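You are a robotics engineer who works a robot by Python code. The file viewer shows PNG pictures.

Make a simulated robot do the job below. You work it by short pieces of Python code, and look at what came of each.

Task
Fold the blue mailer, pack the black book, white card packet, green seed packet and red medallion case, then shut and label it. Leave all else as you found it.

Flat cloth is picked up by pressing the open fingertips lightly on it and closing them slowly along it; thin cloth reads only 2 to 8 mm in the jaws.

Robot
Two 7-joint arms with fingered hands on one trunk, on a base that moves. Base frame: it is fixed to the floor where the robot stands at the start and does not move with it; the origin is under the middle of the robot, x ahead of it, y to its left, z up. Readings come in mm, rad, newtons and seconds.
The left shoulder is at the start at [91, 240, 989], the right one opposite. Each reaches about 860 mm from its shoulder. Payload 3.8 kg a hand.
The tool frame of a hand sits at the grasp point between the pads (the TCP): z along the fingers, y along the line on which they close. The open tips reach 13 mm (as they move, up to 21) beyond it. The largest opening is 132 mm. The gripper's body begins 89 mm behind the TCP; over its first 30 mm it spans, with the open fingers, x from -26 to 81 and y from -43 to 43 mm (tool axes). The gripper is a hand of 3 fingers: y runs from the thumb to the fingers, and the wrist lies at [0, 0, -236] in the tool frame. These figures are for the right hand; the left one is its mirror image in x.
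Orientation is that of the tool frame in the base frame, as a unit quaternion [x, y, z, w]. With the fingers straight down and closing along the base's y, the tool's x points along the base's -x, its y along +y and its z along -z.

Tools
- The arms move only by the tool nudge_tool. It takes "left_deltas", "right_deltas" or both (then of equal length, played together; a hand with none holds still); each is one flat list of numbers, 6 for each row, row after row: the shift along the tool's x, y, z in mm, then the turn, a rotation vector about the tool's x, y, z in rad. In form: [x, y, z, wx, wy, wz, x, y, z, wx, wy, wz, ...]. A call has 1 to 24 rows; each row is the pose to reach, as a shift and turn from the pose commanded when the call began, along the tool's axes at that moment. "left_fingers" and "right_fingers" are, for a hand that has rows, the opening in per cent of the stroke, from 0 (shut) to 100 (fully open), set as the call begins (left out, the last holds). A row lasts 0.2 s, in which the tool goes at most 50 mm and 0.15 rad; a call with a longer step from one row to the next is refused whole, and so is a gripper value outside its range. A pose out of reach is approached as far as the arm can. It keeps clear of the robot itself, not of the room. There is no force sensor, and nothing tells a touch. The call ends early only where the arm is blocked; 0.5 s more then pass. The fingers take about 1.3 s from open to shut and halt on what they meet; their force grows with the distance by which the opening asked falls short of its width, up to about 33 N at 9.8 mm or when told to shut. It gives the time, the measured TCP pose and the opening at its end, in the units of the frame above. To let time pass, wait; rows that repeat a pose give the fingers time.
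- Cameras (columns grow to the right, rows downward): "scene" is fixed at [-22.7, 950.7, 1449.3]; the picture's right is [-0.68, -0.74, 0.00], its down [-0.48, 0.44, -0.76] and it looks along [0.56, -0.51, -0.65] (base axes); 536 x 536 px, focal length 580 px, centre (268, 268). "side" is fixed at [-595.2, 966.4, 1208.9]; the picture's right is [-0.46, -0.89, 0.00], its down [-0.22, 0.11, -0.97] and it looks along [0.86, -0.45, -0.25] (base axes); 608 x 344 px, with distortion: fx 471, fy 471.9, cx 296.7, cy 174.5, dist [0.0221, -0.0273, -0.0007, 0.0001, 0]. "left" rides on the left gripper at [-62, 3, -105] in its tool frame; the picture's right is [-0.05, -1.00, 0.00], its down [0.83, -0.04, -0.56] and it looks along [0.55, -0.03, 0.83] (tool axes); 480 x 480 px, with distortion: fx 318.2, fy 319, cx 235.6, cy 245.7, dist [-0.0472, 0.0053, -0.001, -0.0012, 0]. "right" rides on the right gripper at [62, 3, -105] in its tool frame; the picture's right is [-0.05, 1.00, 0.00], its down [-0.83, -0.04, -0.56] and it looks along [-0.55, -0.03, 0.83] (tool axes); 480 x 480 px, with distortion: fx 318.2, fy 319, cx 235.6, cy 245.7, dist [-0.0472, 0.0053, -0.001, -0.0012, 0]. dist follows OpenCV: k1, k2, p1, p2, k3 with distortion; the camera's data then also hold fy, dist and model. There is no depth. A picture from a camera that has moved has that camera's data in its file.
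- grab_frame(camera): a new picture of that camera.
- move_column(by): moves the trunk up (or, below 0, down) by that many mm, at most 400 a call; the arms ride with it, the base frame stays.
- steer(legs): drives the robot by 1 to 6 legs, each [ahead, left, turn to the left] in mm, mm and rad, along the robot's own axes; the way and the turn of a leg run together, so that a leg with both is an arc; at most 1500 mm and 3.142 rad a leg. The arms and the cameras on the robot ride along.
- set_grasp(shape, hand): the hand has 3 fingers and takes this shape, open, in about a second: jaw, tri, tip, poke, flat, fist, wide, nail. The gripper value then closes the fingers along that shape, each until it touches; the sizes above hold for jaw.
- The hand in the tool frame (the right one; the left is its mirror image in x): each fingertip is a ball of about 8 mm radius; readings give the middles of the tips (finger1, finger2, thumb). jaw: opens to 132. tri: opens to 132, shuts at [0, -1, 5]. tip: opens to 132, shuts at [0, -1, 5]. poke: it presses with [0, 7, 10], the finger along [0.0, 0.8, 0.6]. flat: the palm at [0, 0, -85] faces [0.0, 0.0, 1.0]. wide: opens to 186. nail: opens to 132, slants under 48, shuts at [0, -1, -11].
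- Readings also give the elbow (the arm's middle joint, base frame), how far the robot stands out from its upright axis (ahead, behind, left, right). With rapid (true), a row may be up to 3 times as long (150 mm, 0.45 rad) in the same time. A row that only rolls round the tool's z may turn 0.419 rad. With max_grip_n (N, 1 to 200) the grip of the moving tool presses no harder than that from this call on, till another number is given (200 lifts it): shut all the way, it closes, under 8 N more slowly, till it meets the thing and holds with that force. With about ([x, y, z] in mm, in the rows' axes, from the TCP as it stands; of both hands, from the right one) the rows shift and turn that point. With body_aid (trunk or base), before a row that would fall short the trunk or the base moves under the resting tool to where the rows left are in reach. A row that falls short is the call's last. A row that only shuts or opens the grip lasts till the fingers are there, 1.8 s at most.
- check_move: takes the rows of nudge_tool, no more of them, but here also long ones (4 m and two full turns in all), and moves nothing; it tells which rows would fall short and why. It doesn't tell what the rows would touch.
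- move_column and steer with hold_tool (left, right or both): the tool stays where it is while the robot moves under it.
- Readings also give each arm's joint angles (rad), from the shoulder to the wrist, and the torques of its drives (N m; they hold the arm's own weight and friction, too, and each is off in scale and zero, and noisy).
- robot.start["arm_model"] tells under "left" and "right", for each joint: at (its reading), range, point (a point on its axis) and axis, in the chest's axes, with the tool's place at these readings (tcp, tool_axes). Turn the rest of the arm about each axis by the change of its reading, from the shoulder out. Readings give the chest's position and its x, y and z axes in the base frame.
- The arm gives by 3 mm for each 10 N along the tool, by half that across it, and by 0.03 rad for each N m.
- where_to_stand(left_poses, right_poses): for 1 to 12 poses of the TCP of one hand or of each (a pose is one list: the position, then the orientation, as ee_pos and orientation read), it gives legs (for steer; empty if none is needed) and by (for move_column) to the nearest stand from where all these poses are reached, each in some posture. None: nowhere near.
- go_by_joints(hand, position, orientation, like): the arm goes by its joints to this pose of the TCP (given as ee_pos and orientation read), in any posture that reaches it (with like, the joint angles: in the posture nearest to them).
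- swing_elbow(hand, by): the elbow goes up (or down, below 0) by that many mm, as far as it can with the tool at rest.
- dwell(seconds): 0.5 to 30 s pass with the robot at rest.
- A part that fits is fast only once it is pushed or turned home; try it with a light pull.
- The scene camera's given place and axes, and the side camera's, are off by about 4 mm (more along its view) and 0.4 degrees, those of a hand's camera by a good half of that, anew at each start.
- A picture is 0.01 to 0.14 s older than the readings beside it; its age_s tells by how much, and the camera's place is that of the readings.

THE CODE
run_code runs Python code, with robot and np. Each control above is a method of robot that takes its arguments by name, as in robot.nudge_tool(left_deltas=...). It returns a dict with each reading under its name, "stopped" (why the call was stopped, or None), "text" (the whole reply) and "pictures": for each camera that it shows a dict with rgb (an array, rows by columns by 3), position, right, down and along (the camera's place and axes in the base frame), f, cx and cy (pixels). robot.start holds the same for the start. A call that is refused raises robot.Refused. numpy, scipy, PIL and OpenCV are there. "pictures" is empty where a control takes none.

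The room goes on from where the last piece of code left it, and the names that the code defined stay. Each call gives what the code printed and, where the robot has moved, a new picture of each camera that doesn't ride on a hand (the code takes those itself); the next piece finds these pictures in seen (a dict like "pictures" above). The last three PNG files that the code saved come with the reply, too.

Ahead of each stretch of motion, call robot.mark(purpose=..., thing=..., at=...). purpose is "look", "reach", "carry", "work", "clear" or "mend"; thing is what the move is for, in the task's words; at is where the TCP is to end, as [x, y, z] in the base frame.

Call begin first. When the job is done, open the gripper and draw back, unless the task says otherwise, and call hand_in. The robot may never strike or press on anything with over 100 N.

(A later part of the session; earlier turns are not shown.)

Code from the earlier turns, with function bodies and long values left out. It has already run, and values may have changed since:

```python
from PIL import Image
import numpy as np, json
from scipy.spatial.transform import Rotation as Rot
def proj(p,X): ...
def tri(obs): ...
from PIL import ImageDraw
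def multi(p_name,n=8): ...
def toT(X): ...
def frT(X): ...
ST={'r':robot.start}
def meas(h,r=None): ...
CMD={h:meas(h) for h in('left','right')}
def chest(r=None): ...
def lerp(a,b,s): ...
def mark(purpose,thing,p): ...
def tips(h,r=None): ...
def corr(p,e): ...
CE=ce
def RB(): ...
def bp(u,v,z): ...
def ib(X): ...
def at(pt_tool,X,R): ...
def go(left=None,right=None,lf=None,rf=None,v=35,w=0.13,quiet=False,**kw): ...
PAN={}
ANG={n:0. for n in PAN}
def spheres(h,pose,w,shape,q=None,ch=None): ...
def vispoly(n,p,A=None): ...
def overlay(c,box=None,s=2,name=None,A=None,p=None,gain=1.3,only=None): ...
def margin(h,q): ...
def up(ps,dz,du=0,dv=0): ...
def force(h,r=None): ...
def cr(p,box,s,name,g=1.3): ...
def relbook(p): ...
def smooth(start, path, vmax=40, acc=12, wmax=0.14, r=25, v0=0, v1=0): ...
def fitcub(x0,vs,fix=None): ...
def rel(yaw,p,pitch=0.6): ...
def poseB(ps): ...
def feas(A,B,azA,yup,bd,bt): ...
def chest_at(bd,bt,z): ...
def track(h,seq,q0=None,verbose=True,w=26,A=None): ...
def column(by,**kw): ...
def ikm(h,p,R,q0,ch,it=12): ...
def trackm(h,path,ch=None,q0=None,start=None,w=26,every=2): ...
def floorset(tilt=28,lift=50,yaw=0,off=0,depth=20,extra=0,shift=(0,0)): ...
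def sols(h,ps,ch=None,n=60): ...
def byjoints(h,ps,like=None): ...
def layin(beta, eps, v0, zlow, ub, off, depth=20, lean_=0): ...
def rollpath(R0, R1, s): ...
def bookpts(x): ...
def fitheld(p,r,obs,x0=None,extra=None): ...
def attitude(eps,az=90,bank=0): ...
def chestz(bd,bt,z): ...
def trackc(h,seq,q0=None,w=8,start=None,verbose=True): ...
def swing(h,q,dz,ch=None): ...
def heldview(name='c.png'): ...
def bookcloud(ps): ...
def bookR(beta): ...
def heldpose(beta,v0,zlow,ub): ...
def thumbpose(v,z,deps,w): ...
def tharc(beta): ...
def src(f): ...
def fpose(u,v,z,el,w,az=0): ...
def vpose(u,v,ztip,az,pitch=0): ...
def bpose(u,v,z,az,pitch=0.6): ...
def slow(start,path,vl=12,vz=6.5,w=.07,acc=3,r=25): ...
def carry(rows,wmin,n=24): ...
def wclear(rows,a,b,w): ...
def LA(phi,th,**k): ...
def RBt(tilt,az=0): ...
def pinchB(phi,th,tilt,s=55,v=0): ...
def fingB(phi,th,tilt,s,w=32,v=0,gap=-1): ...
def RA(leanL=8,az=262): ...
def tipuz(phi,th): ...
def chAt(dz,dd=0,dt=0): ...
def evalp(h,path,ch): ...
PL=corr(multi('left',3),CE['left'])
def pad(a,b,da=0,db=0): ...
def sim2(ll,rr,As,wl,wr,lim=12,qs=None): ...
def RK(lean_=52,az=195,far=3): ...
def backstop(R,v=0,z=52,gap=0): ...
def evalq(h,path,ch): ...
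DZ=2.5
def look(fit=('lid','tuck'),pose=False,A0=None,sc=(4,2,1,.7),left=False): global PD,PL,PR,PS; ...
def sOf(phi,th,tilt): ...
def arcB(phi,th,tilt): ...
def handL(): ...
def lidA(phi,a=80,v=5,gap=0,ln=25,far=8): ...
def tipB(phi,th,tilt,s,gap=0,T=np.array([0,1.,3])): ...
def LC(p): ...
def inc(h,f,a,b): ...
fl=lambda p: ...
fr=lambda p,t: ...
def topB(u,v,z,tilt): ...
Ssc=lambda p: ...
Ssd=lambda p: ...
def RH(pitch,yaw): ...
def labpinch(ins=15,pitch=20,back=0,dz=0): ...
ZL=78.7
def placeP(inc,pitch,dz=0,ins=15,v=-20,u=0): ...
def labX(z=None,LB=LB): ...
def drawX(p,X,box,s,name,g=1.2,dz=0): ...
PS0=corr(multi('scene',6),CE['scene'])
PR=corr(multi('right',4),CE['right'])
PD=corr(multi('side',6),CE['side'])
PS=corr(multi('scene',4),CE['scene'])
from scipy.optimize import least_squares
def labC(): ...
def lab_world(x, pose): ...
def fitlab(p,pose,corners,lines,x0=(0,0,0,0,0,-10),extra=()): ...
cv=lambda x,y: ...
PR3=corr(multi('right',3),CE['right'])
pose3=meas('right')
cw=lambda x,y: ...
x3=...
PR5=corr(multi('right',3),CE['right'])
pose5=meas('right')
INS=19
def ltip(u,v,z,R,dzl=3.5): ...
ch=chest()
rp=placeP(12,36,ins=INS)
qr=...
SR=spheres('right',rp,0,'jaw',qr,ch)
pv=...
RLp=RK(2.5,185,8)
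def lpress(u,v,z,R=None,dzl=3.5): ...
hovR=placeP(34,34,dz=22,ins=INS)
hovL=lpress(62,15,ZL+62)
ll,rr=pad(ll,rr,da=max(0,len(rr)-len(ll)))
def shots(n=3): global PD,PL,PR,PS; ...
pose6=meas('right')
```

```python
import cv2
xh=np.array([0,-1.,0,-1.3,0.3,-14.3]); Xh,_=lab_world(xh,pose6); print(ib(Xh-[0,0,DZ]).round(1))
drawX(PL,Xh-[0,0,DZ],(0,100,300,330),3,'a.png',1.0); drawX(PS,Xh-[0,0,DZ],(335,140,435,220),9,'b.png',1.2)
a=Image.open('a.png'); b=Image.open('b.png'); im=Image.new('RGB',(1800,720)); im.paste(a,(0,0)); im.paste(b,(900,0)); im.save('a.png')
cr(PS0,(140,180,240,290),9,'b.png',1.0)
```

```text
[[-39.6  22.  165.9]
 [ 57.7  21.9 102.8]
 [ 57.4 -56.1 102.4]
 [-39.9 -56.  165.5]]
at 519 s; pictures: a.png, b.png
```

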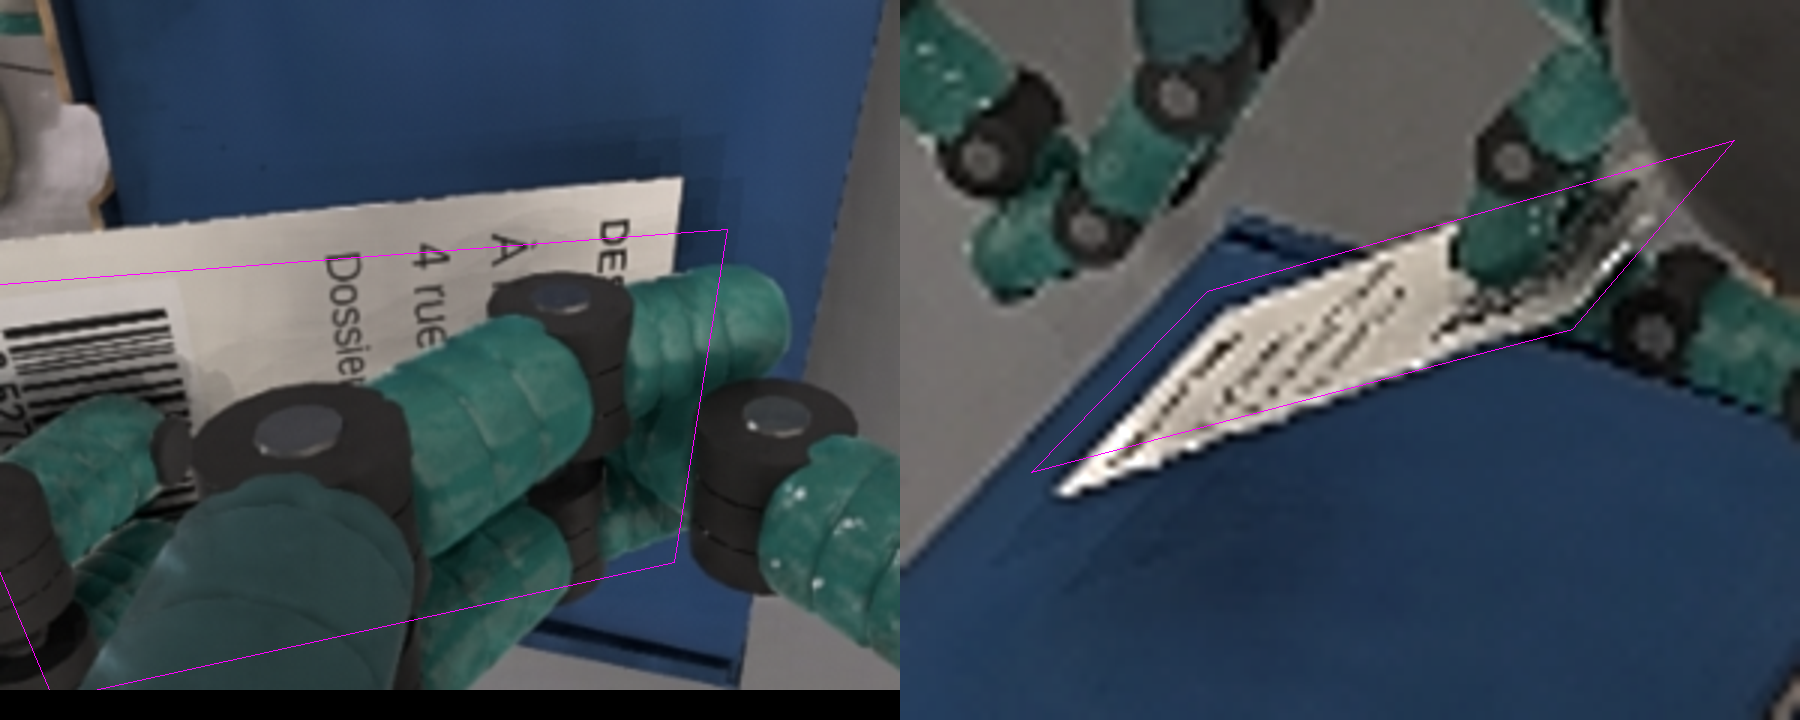

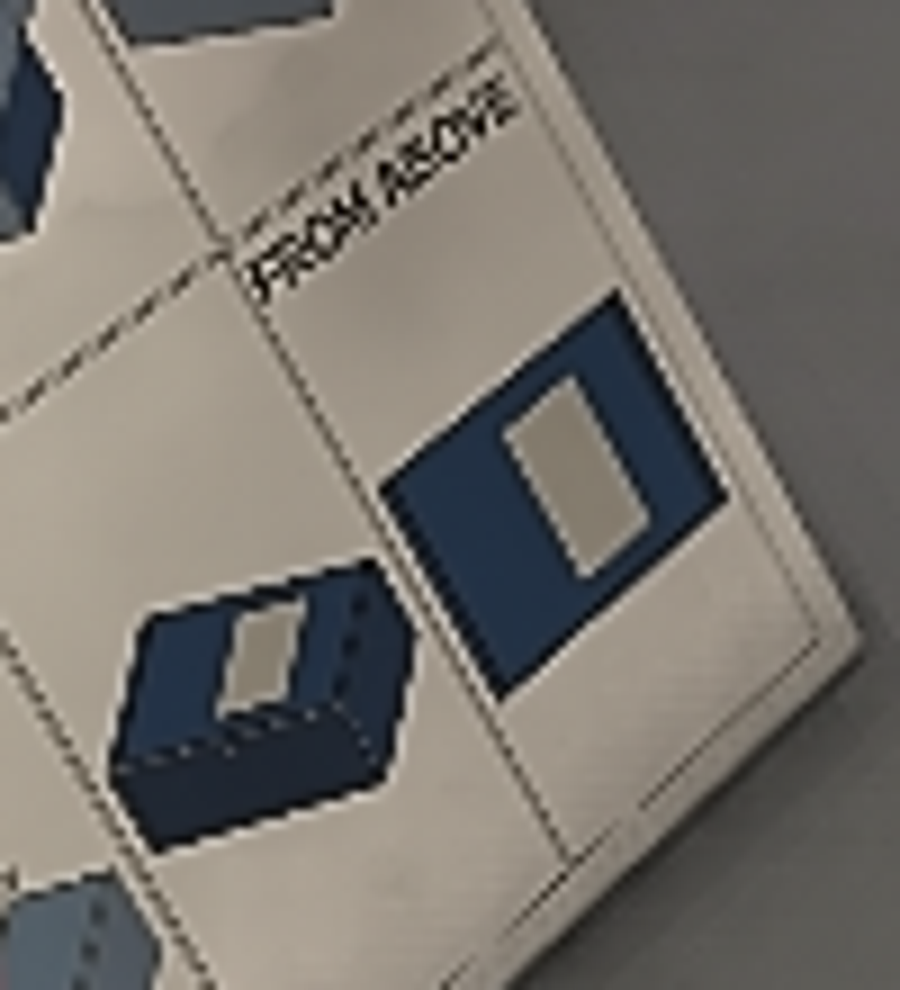

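```python
cs=lambda x,y:np.array([335+(x-900)/9-.5,140+y/9-.5]); cd=lambda x,y:np.array([280+x/6-.5,100+y/6-.5])
FL=[(PL,np.array([682/3-.5,100+177/3-.5])),(PS,cs(1050,497)),(PD,cd(328,402))]
X,e=tri(FL); print('FL',ib(toT(X)).round(1),e)
X,e=tri(FL[:2]); print('FL',ib(toT(X)).round(1),e)
X,e=tri([(PR,np.array([486/2-.5,666/2-.5])),(PD,cd(579,269))]); print('NR',ib(toT(X)).round(1),e)
# compare the fingertips of the right hand as seen by the other cameras
def dots(p,X,box,s,name,g=1.2,r=8):
    im=cr(p,box,s,name,g); d=ImageDraw.Draw(im)
    for x in X:
        uv=(proj(p,frT(x[None]))[0]+.5-box[:2])*s; rad=r*p['f']/np.dot(frT(x)-p['position'],p['along'])*s if np.isscalar(p['f']) else 5
        d.ellipse([uv[0]-rad,uv[1]-rad,uv[0]+rad,uv[1]+rad],outline=(255,0,255))
    im.save(name); return im
TT=np.r_[tips('right'),tips('left')]-[0,0,DZ]
a=dots(PL,TT,(0,100,300,330),3,'a.png',1.1); b=dots(PS,TT,(335,140,435,220),9,'b.png'); im=Image.new('RGB',(1800,720)); im.paste(a,(0,0)); im.paste(b,(900,0)); im.save('a.png')
dots(PD,TT,(310,125,400,185),12,'b.png',1.5); drawX(PD,Xh-[0,0,DZ],(310,125,400,185),12,'c.png',1.5)
```

```text
FL [ 48.   27.9 105. ] [2.5, 2.9, 5.2]
FL [ 49.5  30.6 105.1] [0.3, 0.3]
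NR [-42.3 -48.  171.8] [1.1, 1.1]
at 519 s; pictures: a.png, b.png, c.png
```

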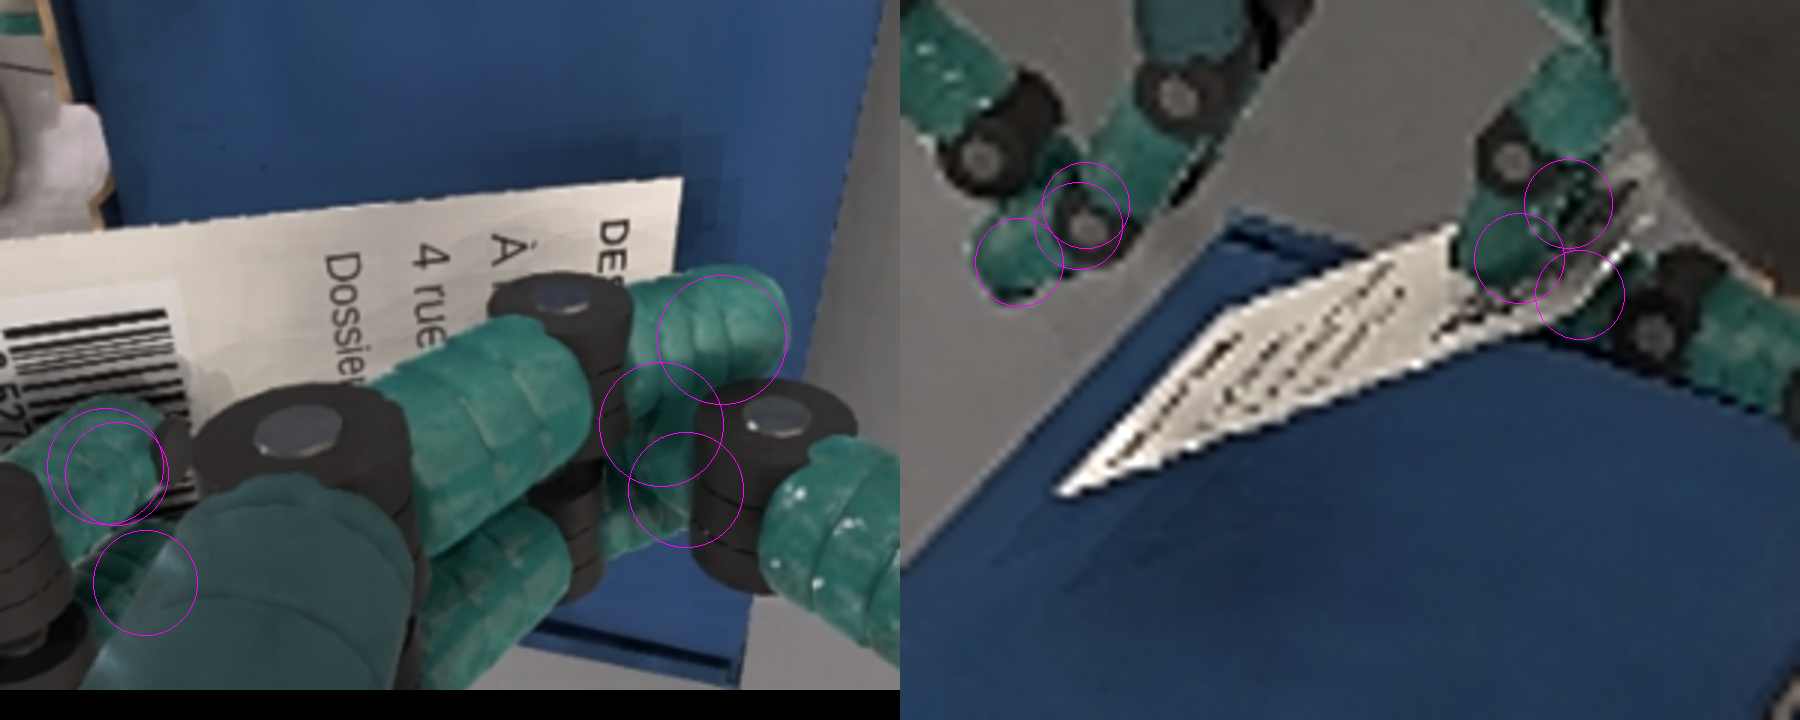

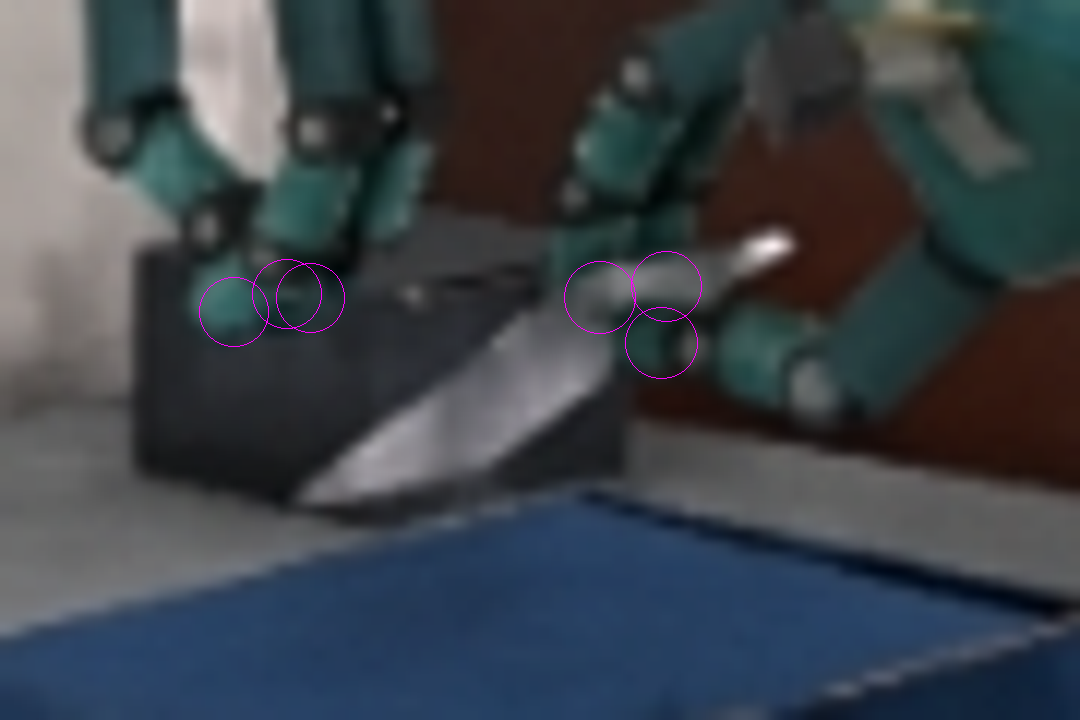

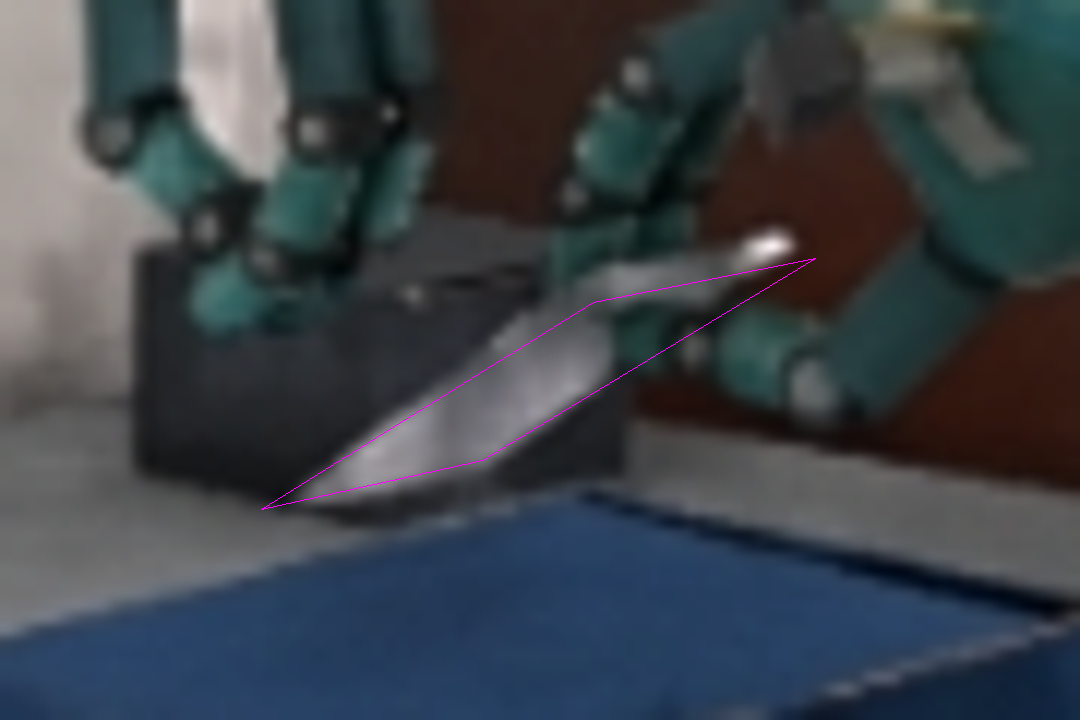

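```python
cl=lambda x,y:np.array([x/3-.5,100+y/3-.5]); cd2=lambda x,y:np.array([310+x/12-.5,125+y/12-.5])
def labW(x,pose):
    p,R=pose; R0=np.array([[0,1,0],[0,0,1],[1,0,0.]]); Rl=R0@Rot.from_rotvec(np.radians(x[:3])).as_matrix(); L,W=x[6:8]
    C=np.array([[0,W/2,0],[L,W/2,0],[L,-W/2,0],[0,-W/2,0]]); return (C@Rl.T+x[3:6])@R.T+p
def resid(p,X,corners,lines):
    uv=proj(p,frT(X)); r=[]
    for i,c in corners.items(): r+=list(uv[i]-c)
    for (i,j),c in lines:
        L=proj(p,frT(np.linspace(X[i],X[j],30))); k=np.linalg.norm((L[:-1]+L[1:])/2-c,axis=1).argmin(); d=L[k+1]-L[k]; d/=np.linalg.norm(d); r.append(d[0]*(c-L[k])[1]-d[1]*(c-L[k])[0])
    return np.array(r)
def res(x,show=False):
    X=labW(x,pose6)-[0,0,DZ]
    rs=[resid(PL,X+x[8:11],{1:cl(682,177)},[((0,1),cl(2,239)),((0,1),cl(340,208)),((1,2),cl(675,268))]),
        resid(PS,X+x[11:14],{1:cs(1048,498),2:cs(1228,310)},[((0,1),cs(1420,368)),((0,1),cs(1530,332)),((2,3),cs(1455,226)),((0,3),cs(1625,260))]),
        resid(PD,X+x[14:17],{3:cd2(802,234),1:cd2(292,505)},[((0,1),cd2(520,318)),((2,3),cd2(560,420))])*.5,
        resid(PR5,labW(x,pose5),{3:cw(181,957),1:cw(115,76)},[]),
        x[8:11]/1.5,x[11:14]/2,x[14:17]/3,np.array([x[4]-.3])]
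    if show: [print(r.round(1)) for r in rs]
    return np.concatenate(rs)
s=least_squares(res,np.r_[xh,116,78,np.zeros(9)]); print(s.x.round(1)); res(s.x,True); xl=s.x[:8]; print(ib(labW(xl,pose6)-[0,0,DZ]).round(1))
# aspect from the picture on the dispenser
s3=least_squares(lambda y:resid(PR3,labW(np.r_[y[:6],y[6],s.x[7]],pose3),{0:cw(32,271),1:cw(323,73),3:cw(113,950)},[((2,3),cw(283,582)),((1,2),cw(317,400)),((2,3),cw(225,712))]),np.r_[x3,116]); print(s3.x.round(1),s3.fun.round(1))
cr(PR,(200,50,270,350),3.4,'a.png',1.0)
```

```text
[-1.700e+00  1.800e+00  7.000e-01  1.100e+00  3.100e+00 -1.630e+01
  1.119e+02  7.640e+01 -8.000e-01  3.900e+00 -1.400e+00  7.000e-01
  6.000e-01 -5.000e-01 -1.000e-01 -4.000e-01  1.000e+00]
[ 0.3  0.9 -0.  -0.1 -0.3]
[ 1.  -0.6 -0.9 -0.7  0.7  0.7  0.4  0.2]
[ 0.1  0.1 -0.6  0.2  0.7  0.5]
[-0.8  0.  -0.8 -0.9]
[-0.5  2.6 -0.9]
[ 0.3  0.3 -0.3]
[-0.  -0.1  0.3]
[2.8]
[[-40.7  23.5 168.6]
 [ 50.1  24.8 103.2]
 [ 51.9 -51.6 104.2]
 [-39.  -52.8 169.6]]
[-3.000e-01 -1.850e+01  5.000e-01  1.000e-01 -4.600e+00 -1.630e+01
  1.105e+02] [ 0.   0.  -0.  -0.   0.1  0.   0.2  0.1 -0.3]
at 519 s; pictures: a.png
```

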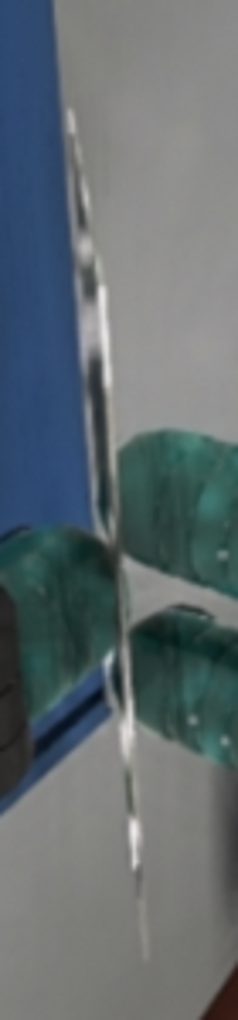

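```python
H=cv2.getPerspectiveTransform(np.float32([[381,487],[617,290],[729,495],[500,699]]),np.float32([[0,0],[1,0],[1,1],[0,1]]))
q=cv2.perspectiveTransform(np.float32([[[503,431],[573,375],[650,521],[583,579]]]),H)[0]; print(q.round(3),q.mean(0))
print('v centre',-(q.mean(0)[0]-.5)*240,'u',-(q.mean(0)[1]-.5)*164,'size',(q[1,0]+q[2,0]-q[0,0]-q[3,0])/2*240,(q[2,1]+q[3,1]-q[0,1]-q[1,1])/2*164)
for n in PAN: 
    try: X=ib(vispoly(n,PS,ANG)); print(n,X.min(0).round(),X.max(0).round())
    except Exception as e: print(n,e)
```

```text
[[0.433 0.149]
 [0.728 0.159]
 [0.718 0.855]
 [0.427 0.851]] [0.5764686 0.5034579]
v centre -18.35246 u -0.56709623 size 70.393005 114.70166
base [ -80. -123.    2.] [ 80. 123.   2.]
front [ -83. -121.    1.] [-81. 121.  77.]
back [  78. -121.    1.] [ 79. 121.  77.]
lid [ -75. -113.   79.] [ 79. 113.  79.]
tuck [ -76. -107.    7.] [-76. 107.  78.]
bearL [  6. 122.   2.] [ 80. 122.  75.]
fearL [-82. 122.   3.] [ -6. 122.  75.]
flapL [-70. 112.   9.] [ 77. 114.  78.]
sideL [-80. 124.   1.] [ 80. 124.  79.]
spineL [-76. 117.  80.] [ 76. 123.  80.]
innerL [-76. 116.   2.] [ 76. 118.  79.]
bearR [   6. -119.    2.] [  80. -119.   75.]
fearR [ -82. -119.    3.] [  -6. -119.   75.]
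flapR [ -70. -112.    9.] [  77. -111.   78.]
sideR [ -80. -122.    1.] [  80. -121.   79.]
spineR [ -76. -123.   80.] [  76. -117.   80.]
innerR [ -76. -116.    2.] [  76. -113.   79.]
slotbL [ 25. 114.   2.] [ 57. 119.   2.]
slotfL [-58. 114.   2.] [-25. 119.   2.]
slotbR [  25. -119.    2.] [  58. -114.    2.]
slotfR [ -58. -119.    2.] [ -25. -114.    2.]
at 519 s; pictures: none, as the robot has not moved
```

```python
def placeQ(inc,pitch,dz=0,v=-26,u=0.8,Lg=90.):
    far=np.array([u+55.5,v,ZL+dz]); p=far+[-Lg*np.cos(np.radians(inc)),0,Lg*np.sin(np.radians(inc))]
    return at([0,0,4.5],bp(*p)+[0,0,DZ],RBt(90-pitch))
path=[placeQ(34,34,dz=6),placeQ(34,34,dz=0),placeQ(27,34.6),placeQ(20,35.3),placeQ(13,36)]
rr=smooth(CMD['right'],path,vmax=8,acc=3,r=5)
ll=smooth(CMD['left'],[lpress(46,-19,ZL+35),lpress(45,-19,ZL+12)],vmax=12,acc=3,r=12)
print(len(rr),len(ll)); ll,rr=pad(ll,rr,da=max(0,len(rr)-len(ll)))
sim2(ll,rr,ANG,0,0,lim=12)
for (p,R),lp in zip(rr,ll):
    g=ib(p+R@[0,0,4.5])-[0,0,DZ]; inc_=min(34,np.degrees(np.arcsin(min(1,(g[2]-ZL)/90)))); S_=spheres('left',lp,0,'jaw'); Y=ib(S_[0])-[0,0,3.5]
    n_=np.array([np.sin(np.radians(inc_)),0,np.cos(np.radians(inc_))]); print(g.round(),round(inc_),'left over label %.0f'%(((Y-g)@n_)-S_[1]).min())
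```

```text
10 9
0 L E0 m0.25 j6 [] R E0 m0.37 j4 [] gap 38 f0 f2
1 L E0 m0.25 j6 [] R E0 m0.37 j4 [] gap 37 f0 f1
2 L E0 m0.25 j6 [] R E0 m0.37 j4 [] gap 34 f0 f1
3 L E0 m0.26 j6 [] R E0 m0.37 j4 [] gap 30 f0 f1
4 L E0 m0.27 j6 [] R E0 m0.37 j4 [] gap 28 f0 f1
5 L E0 m0.28 j6 [] R E0 m0.37 j4 [] gap 26 f0 f1
6 L E0 m0.29 j6 [] R E0 m0.36 j4 [] gap 25 f0 f1
7 L E0 m0.30 j6 [] R E0 m0.36 j4 [] gap 26 f0 f1
8 L E0 m0.31 j6 [] R E0 m0.36 j4 ['t1-front 10', 't1-lid 9', 't1-tuck 10'] gap 27 f0 f1
9 L E0 m0.31 j6 ['t2-lid 11'] R E0 m0.36 j4 ['t1-front 8', 't1-lid 7', 't1-tuck 8'] gap 27 f0 f1
[-22. -21. 152.] 34 left over label 28
[-21. -22. 147.] 34 left over label 29
[-19. -24. 140.] 34 left over label 30
[-18. -26. 133.] 34 left over label 30
[-20. -26. 127.] 32 left over label 27
[-23. -26. 120.] 27 left over label 22
[-26. -26. 114.] 23 left over label 15
[-29. -26. 107.] 18 left over label 10
[-31. -26. 102.] 15 left over label 6
[-31. -26.  99.] 13 left over label 4
at 519 s; pictures: none, as the robot has not moved
```

```python
rr=smooth(CMD['right'],path,vmax=8,acc=3,r=5)
ll=smooth(CMD['left'],[lpress(46,-19,ZL+37),lpress(45,-19,ZL+15)],vmax=12,acc=3,r=12)
ll,rr=pad(ll,rr,da=max(0,len(rr)-len(ll)))
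mark('carry','label',rr[-1][0])
go(left=ll,right=rr,v=50,w=.15)
print(ST['r']['right_fingertips'],force('right').round(1),force('left').round(1)); print(ib(tips('right')-[0,0,DZ]).round(1),ib(tips('left')-[0,0,3.5]).round(1))
shots(); pose7=meas('right')
TG=np.array([bp(u,v,ZL) for u,v in((-55.5,18.5),(55.5,18.5),(55.5,-57.5),(-55.5,-57.5))])
drawX(PR,TG,(0,0,480,480),2,'a.png',1.0); drawX(PL,TG,(0,0,480,480),2,'b.png',1.1); drawX(PS,TG,(300,140,460,300),6,'c.png',1.2)
```

```text
left pos [549.7  61.3 907.2] err [-0.3  1.1  0. ] rot [-0.1  0.1 -0.3] w 0.0 q [2.06, 0.48, -1.34, 0.77, -1.36, 1.67, 0.96] elbow [ 381.  290. 1126.]
right pos [472.   63.4 905. ] err [0.8 3.9 0.9] rot [ 0.6 -0.2 -0.1] w 0.1 q [1.92, 0.72, -1.48, 2.15, 0.55, -1.59, 1.82] elbow [ 273. -215. 1099.]
t 521.2 stopped None chest [ -21.  152. 1090.]
[[12.1, 5.9, 4.0], [-12.0, 6.7, 5.3], [-0.1, -8.4, 3.7]] [-0.9  0.4  1.1] [-0.6 -0.6  0.2]
[[-27.9 -10.  105.1]
 [-26.4 -34.1 104.7]
 [-36.5 -22.1  93.5]] [[ 45.4  -5.7 101.7]
 [ 43.8 -30.1 101.9]
 [ 39.6 -17.5 105.2]]
at 523 s; pictures: scene, side, a.png, b.png, c.png
```

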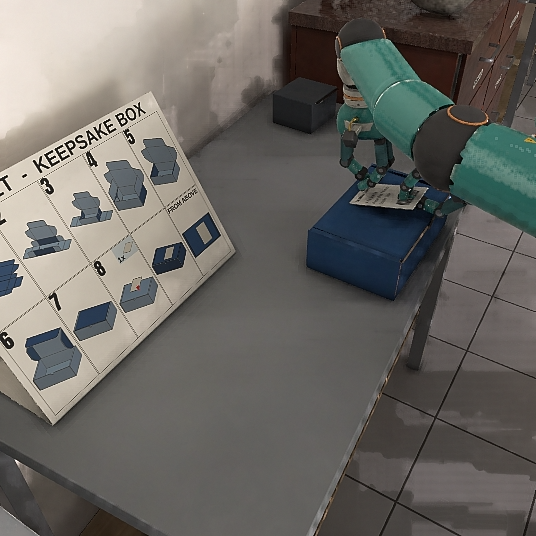

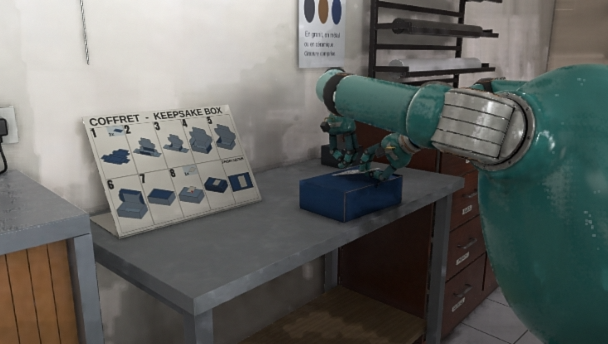

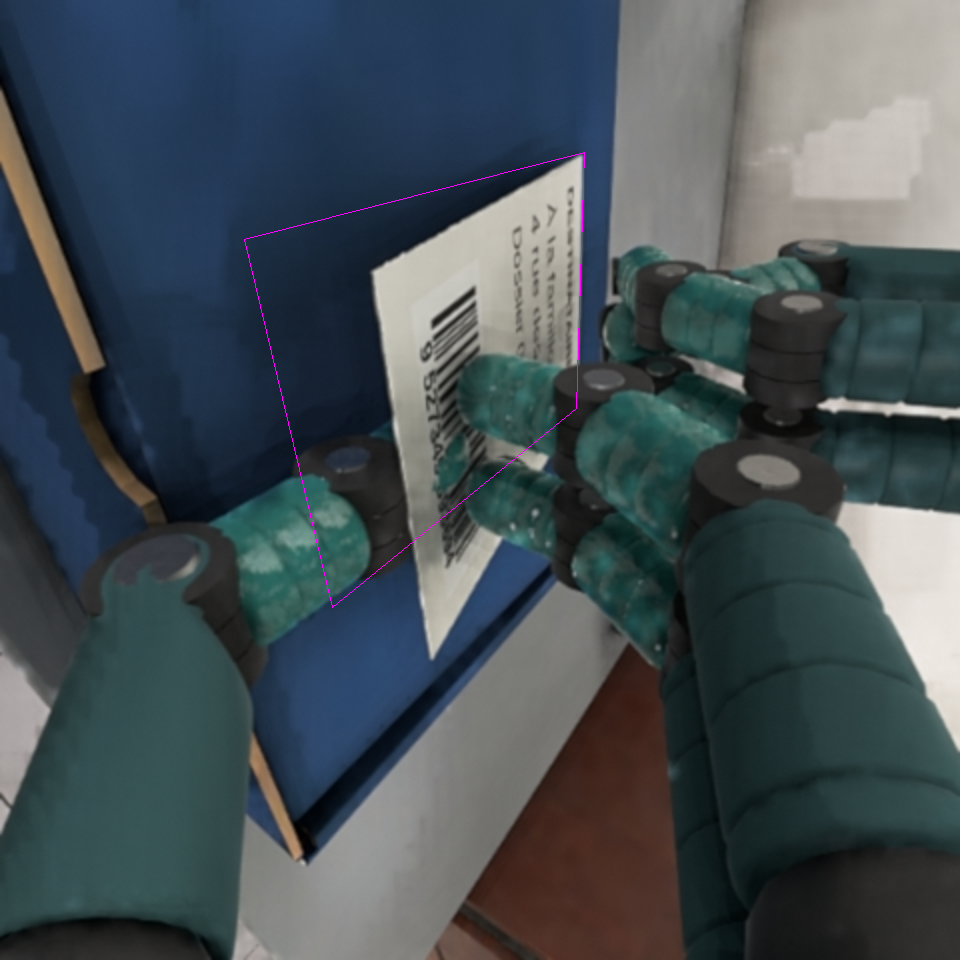

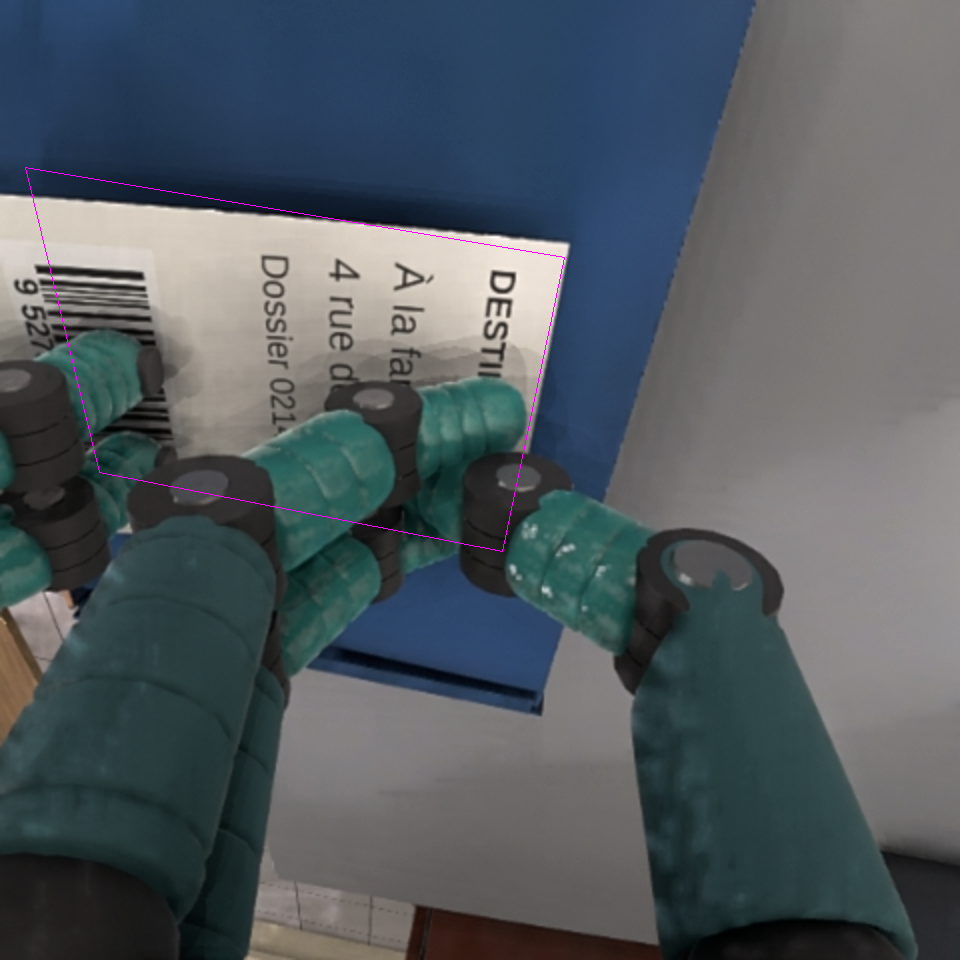

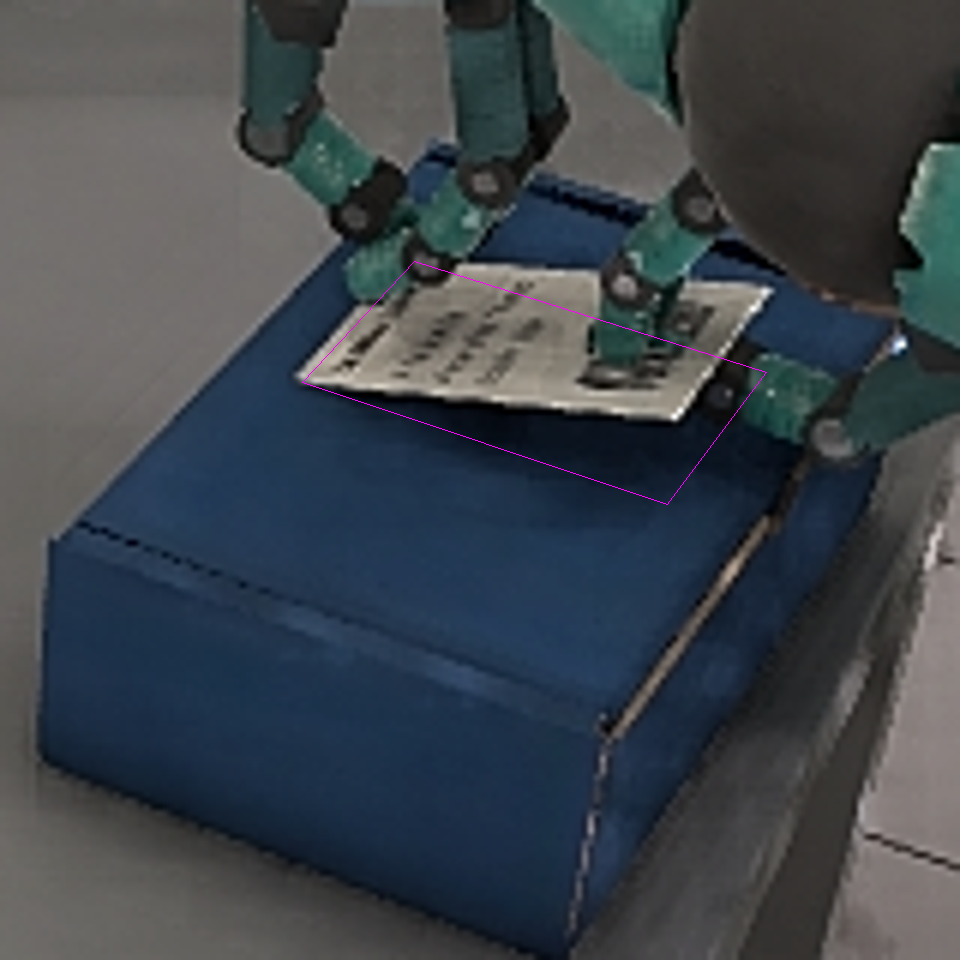

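```python
pin=lpress(45,-20,ZL+1.5)
mark('work','label',pin[0])
f0=force('left')
ll=smooth(CMD['left'],[pin],vmax=5,acc=2,r=5); print(len(ll))
go(left=ll,v=50,w=.15)
print(ST['r']['left_fingertips'],force('right').round(1),force('left').round(1)); print(ib(tips('left')-[0,0,3.5]).round(1))
shots(2)
drawX(PR,TG,(150,50,430,330),3.4,'a.png',1.2); drawX(PL,TG,(0,0,480,480),2,'b.png',1.1)
```

```text
5
left pos [549.3  59.3 893.9] err [-0.6  0.1  0.2] rot [-0.2  0.1 -0.3] w 0.0 q [2.04, 0.47, -1.34, 0.77, -1.36, 1.65, 0.95] elbow [ 382.  290. 1121.]
right pos [471.8  63.2 904.8] err [0.6 3.7 0.7] rot [ 0.6 -0.2 -0.1] w 0.1 q [1.92, 0.72, -1.48, 2.15, 0.55, -1.59, 1.82] elbow [ 273. -215. 1099.]
t 525.0 stopped None chest [ -21.  152. 1090.]
[[-12.3, -3.6, 1.1], [11.9, 0.0, 2.2], [0.2, 4.7, -0.9]] [-1.2 -0.4  0.6] [-0.6 -0.7  3.6]
[[ 45.2  -7.7  88.4]
 [ 43.6 -32.1  88.6]
 [ 38.4 -20.7  92. ]]
at 525 s; pictures: scene, side, a.png, b.png
```

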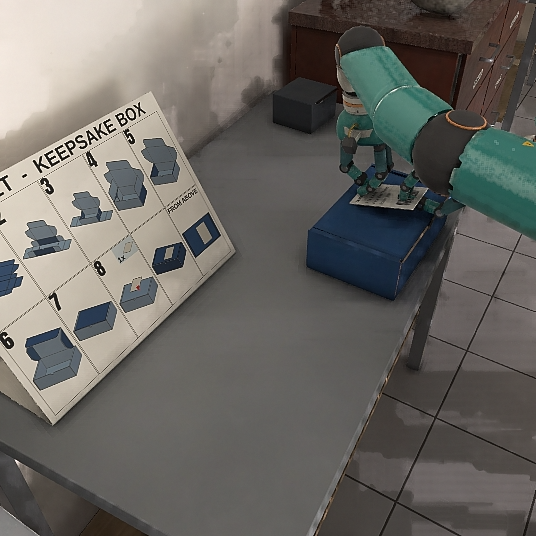

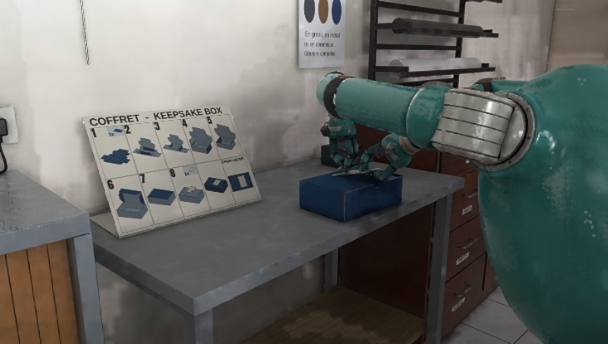

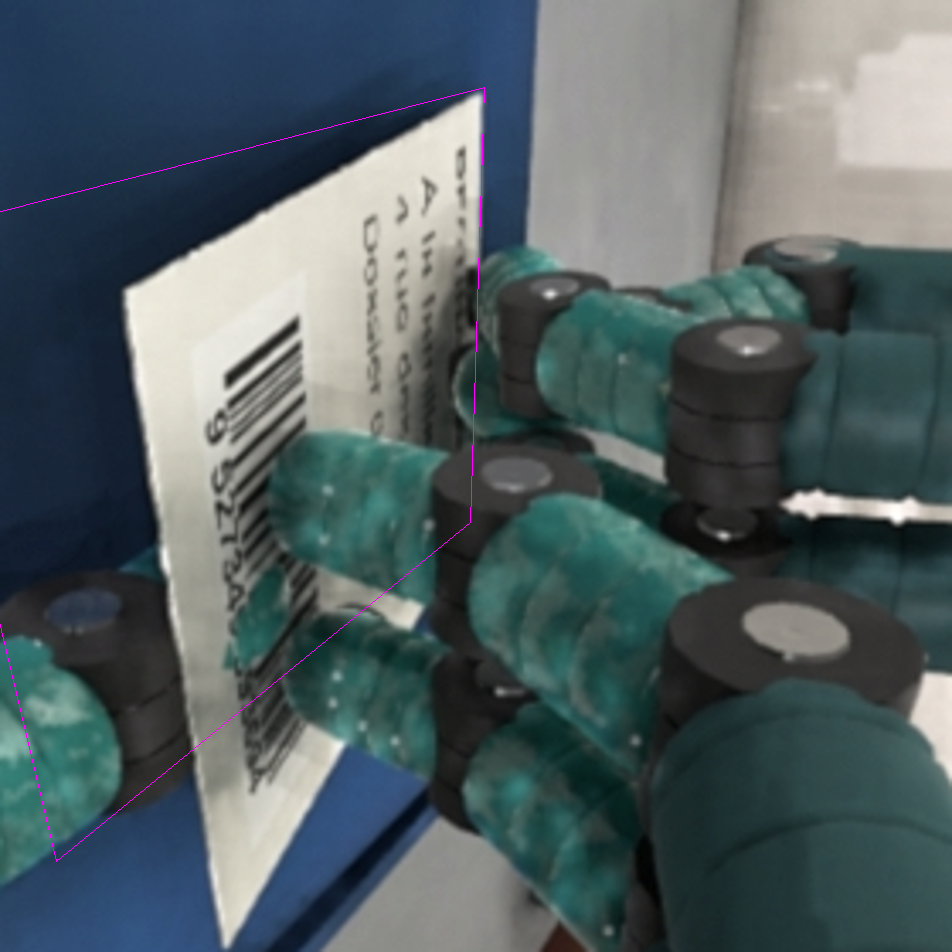

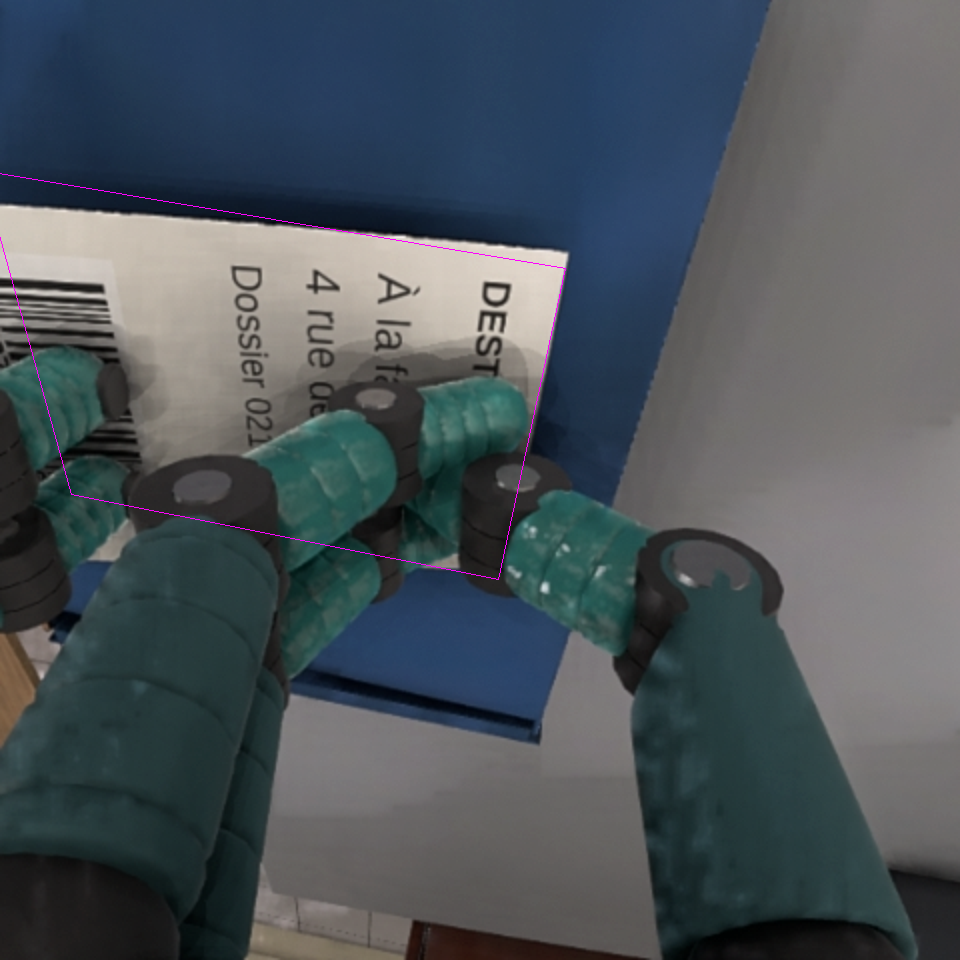

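```python
r0=CMD['right']; r1=(r0[0]+r0[1]@[0,2.5,0],r0[1])
rr=[r1,r1]+smooth(r1,[up(r1,0,-36)],vmax=6,acc=3,r=5,v1=6)+smooth(up(r1,0,-36),[up(r1,6,-52),up(r1,40,-72,-25)],vmax=18,acc=5,r=12,v0=6)
l0=CMD['left']; ll=[up(l0,-1)]*6+[up(l0,-2),up(l0,-3)]
ll,rr=pad(ll,rr); print(len(rr))
sim2(ll[::3]+ll[-1:],rr[::3]+rr[-1:],ANG,0,8,lim=8)
mark('clear','label',rr[-1][0])
go(left=ll,right=rr,rf=7,v=50,w=.15)
print(ST['r']['left_fingertips'],force('right').round(1),force('left').round(1)); print(ib(tips('left')-[0,0,3.5]).round(1))
shots(3)
drawX(PR,TG,(0,0,480,480),2,'a.png',1.2); drawX(PL,TG,(0,0,480,480),2,'b.png',1.1); drawX(PS,TG,(300,140,460,300),6,'c.png',1.2)
```

```text
15
0 L E0 m0.36 j6 ['t2-lid -0'] R E0 m0.37 j4 ['t1-front 8', 't2-lid 6', 't1-tuck 8'] gap 19 f0 f2
1 L E0 m0.36 j6 ['t2-lid -0'] R E0 m0.34 j4 ['t2-lid 6'] gap 27 f0 f2
2 L E0 m0.36 j6 ['t2-lid -1'] R E0 m0.29 j4 ['t2-lid 6', 't2-tuck 8'] gap 41 f0 f2
3 L E0 m0.36 j6 ['t2-lid -2'] R E0 m0.23 j4 [] gap 59 f0 f2
4 L E0 m0.36 j6 ['t2-lid -2'] R E0 m0.11 j4 [] gap 80 f0 f2
5 L E0 m0.36 j6 ['t2-lid -2'] R E0 m0.08 j4 [] gap 87 f0 f2
left pos [549.7  60.5 891.8] err [-0.3  1.4  1.1] rot [-0.1 -0.  -0.2] w 0.0 q [2.04, 0.47, -1.34, 0.77, -1.37, 1.65, 0.95] elbow [ 384.  291. 1117.]
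right pos [397.9  43.  947. ] err [-1.1  3.   0.9] rot [ 0.4 -0.1  0. ] w 9.7 q [1.98, 0.8, -1.4, 2.44, 0.68, -1.78, 1.91] elbow [ 266. -235. 1127.]
t 528.5 stopped None chest [ -21.  153. 1089.]
[[-12.3, -3.6, 1.1], [11.9, 0.0, 2.2], [-0.6, 4.0, 0.4]] [-0.9 -0.3  1.1] [-1.3 -0.1  2.8]
[[ 45.4  -6.4  86.3]
 [ 43.9 -30.8  86.5]
 [ 39.  -18.7  88.5]]
at 531 s; pictures: scene, side, a.png, b.png, c.png
```

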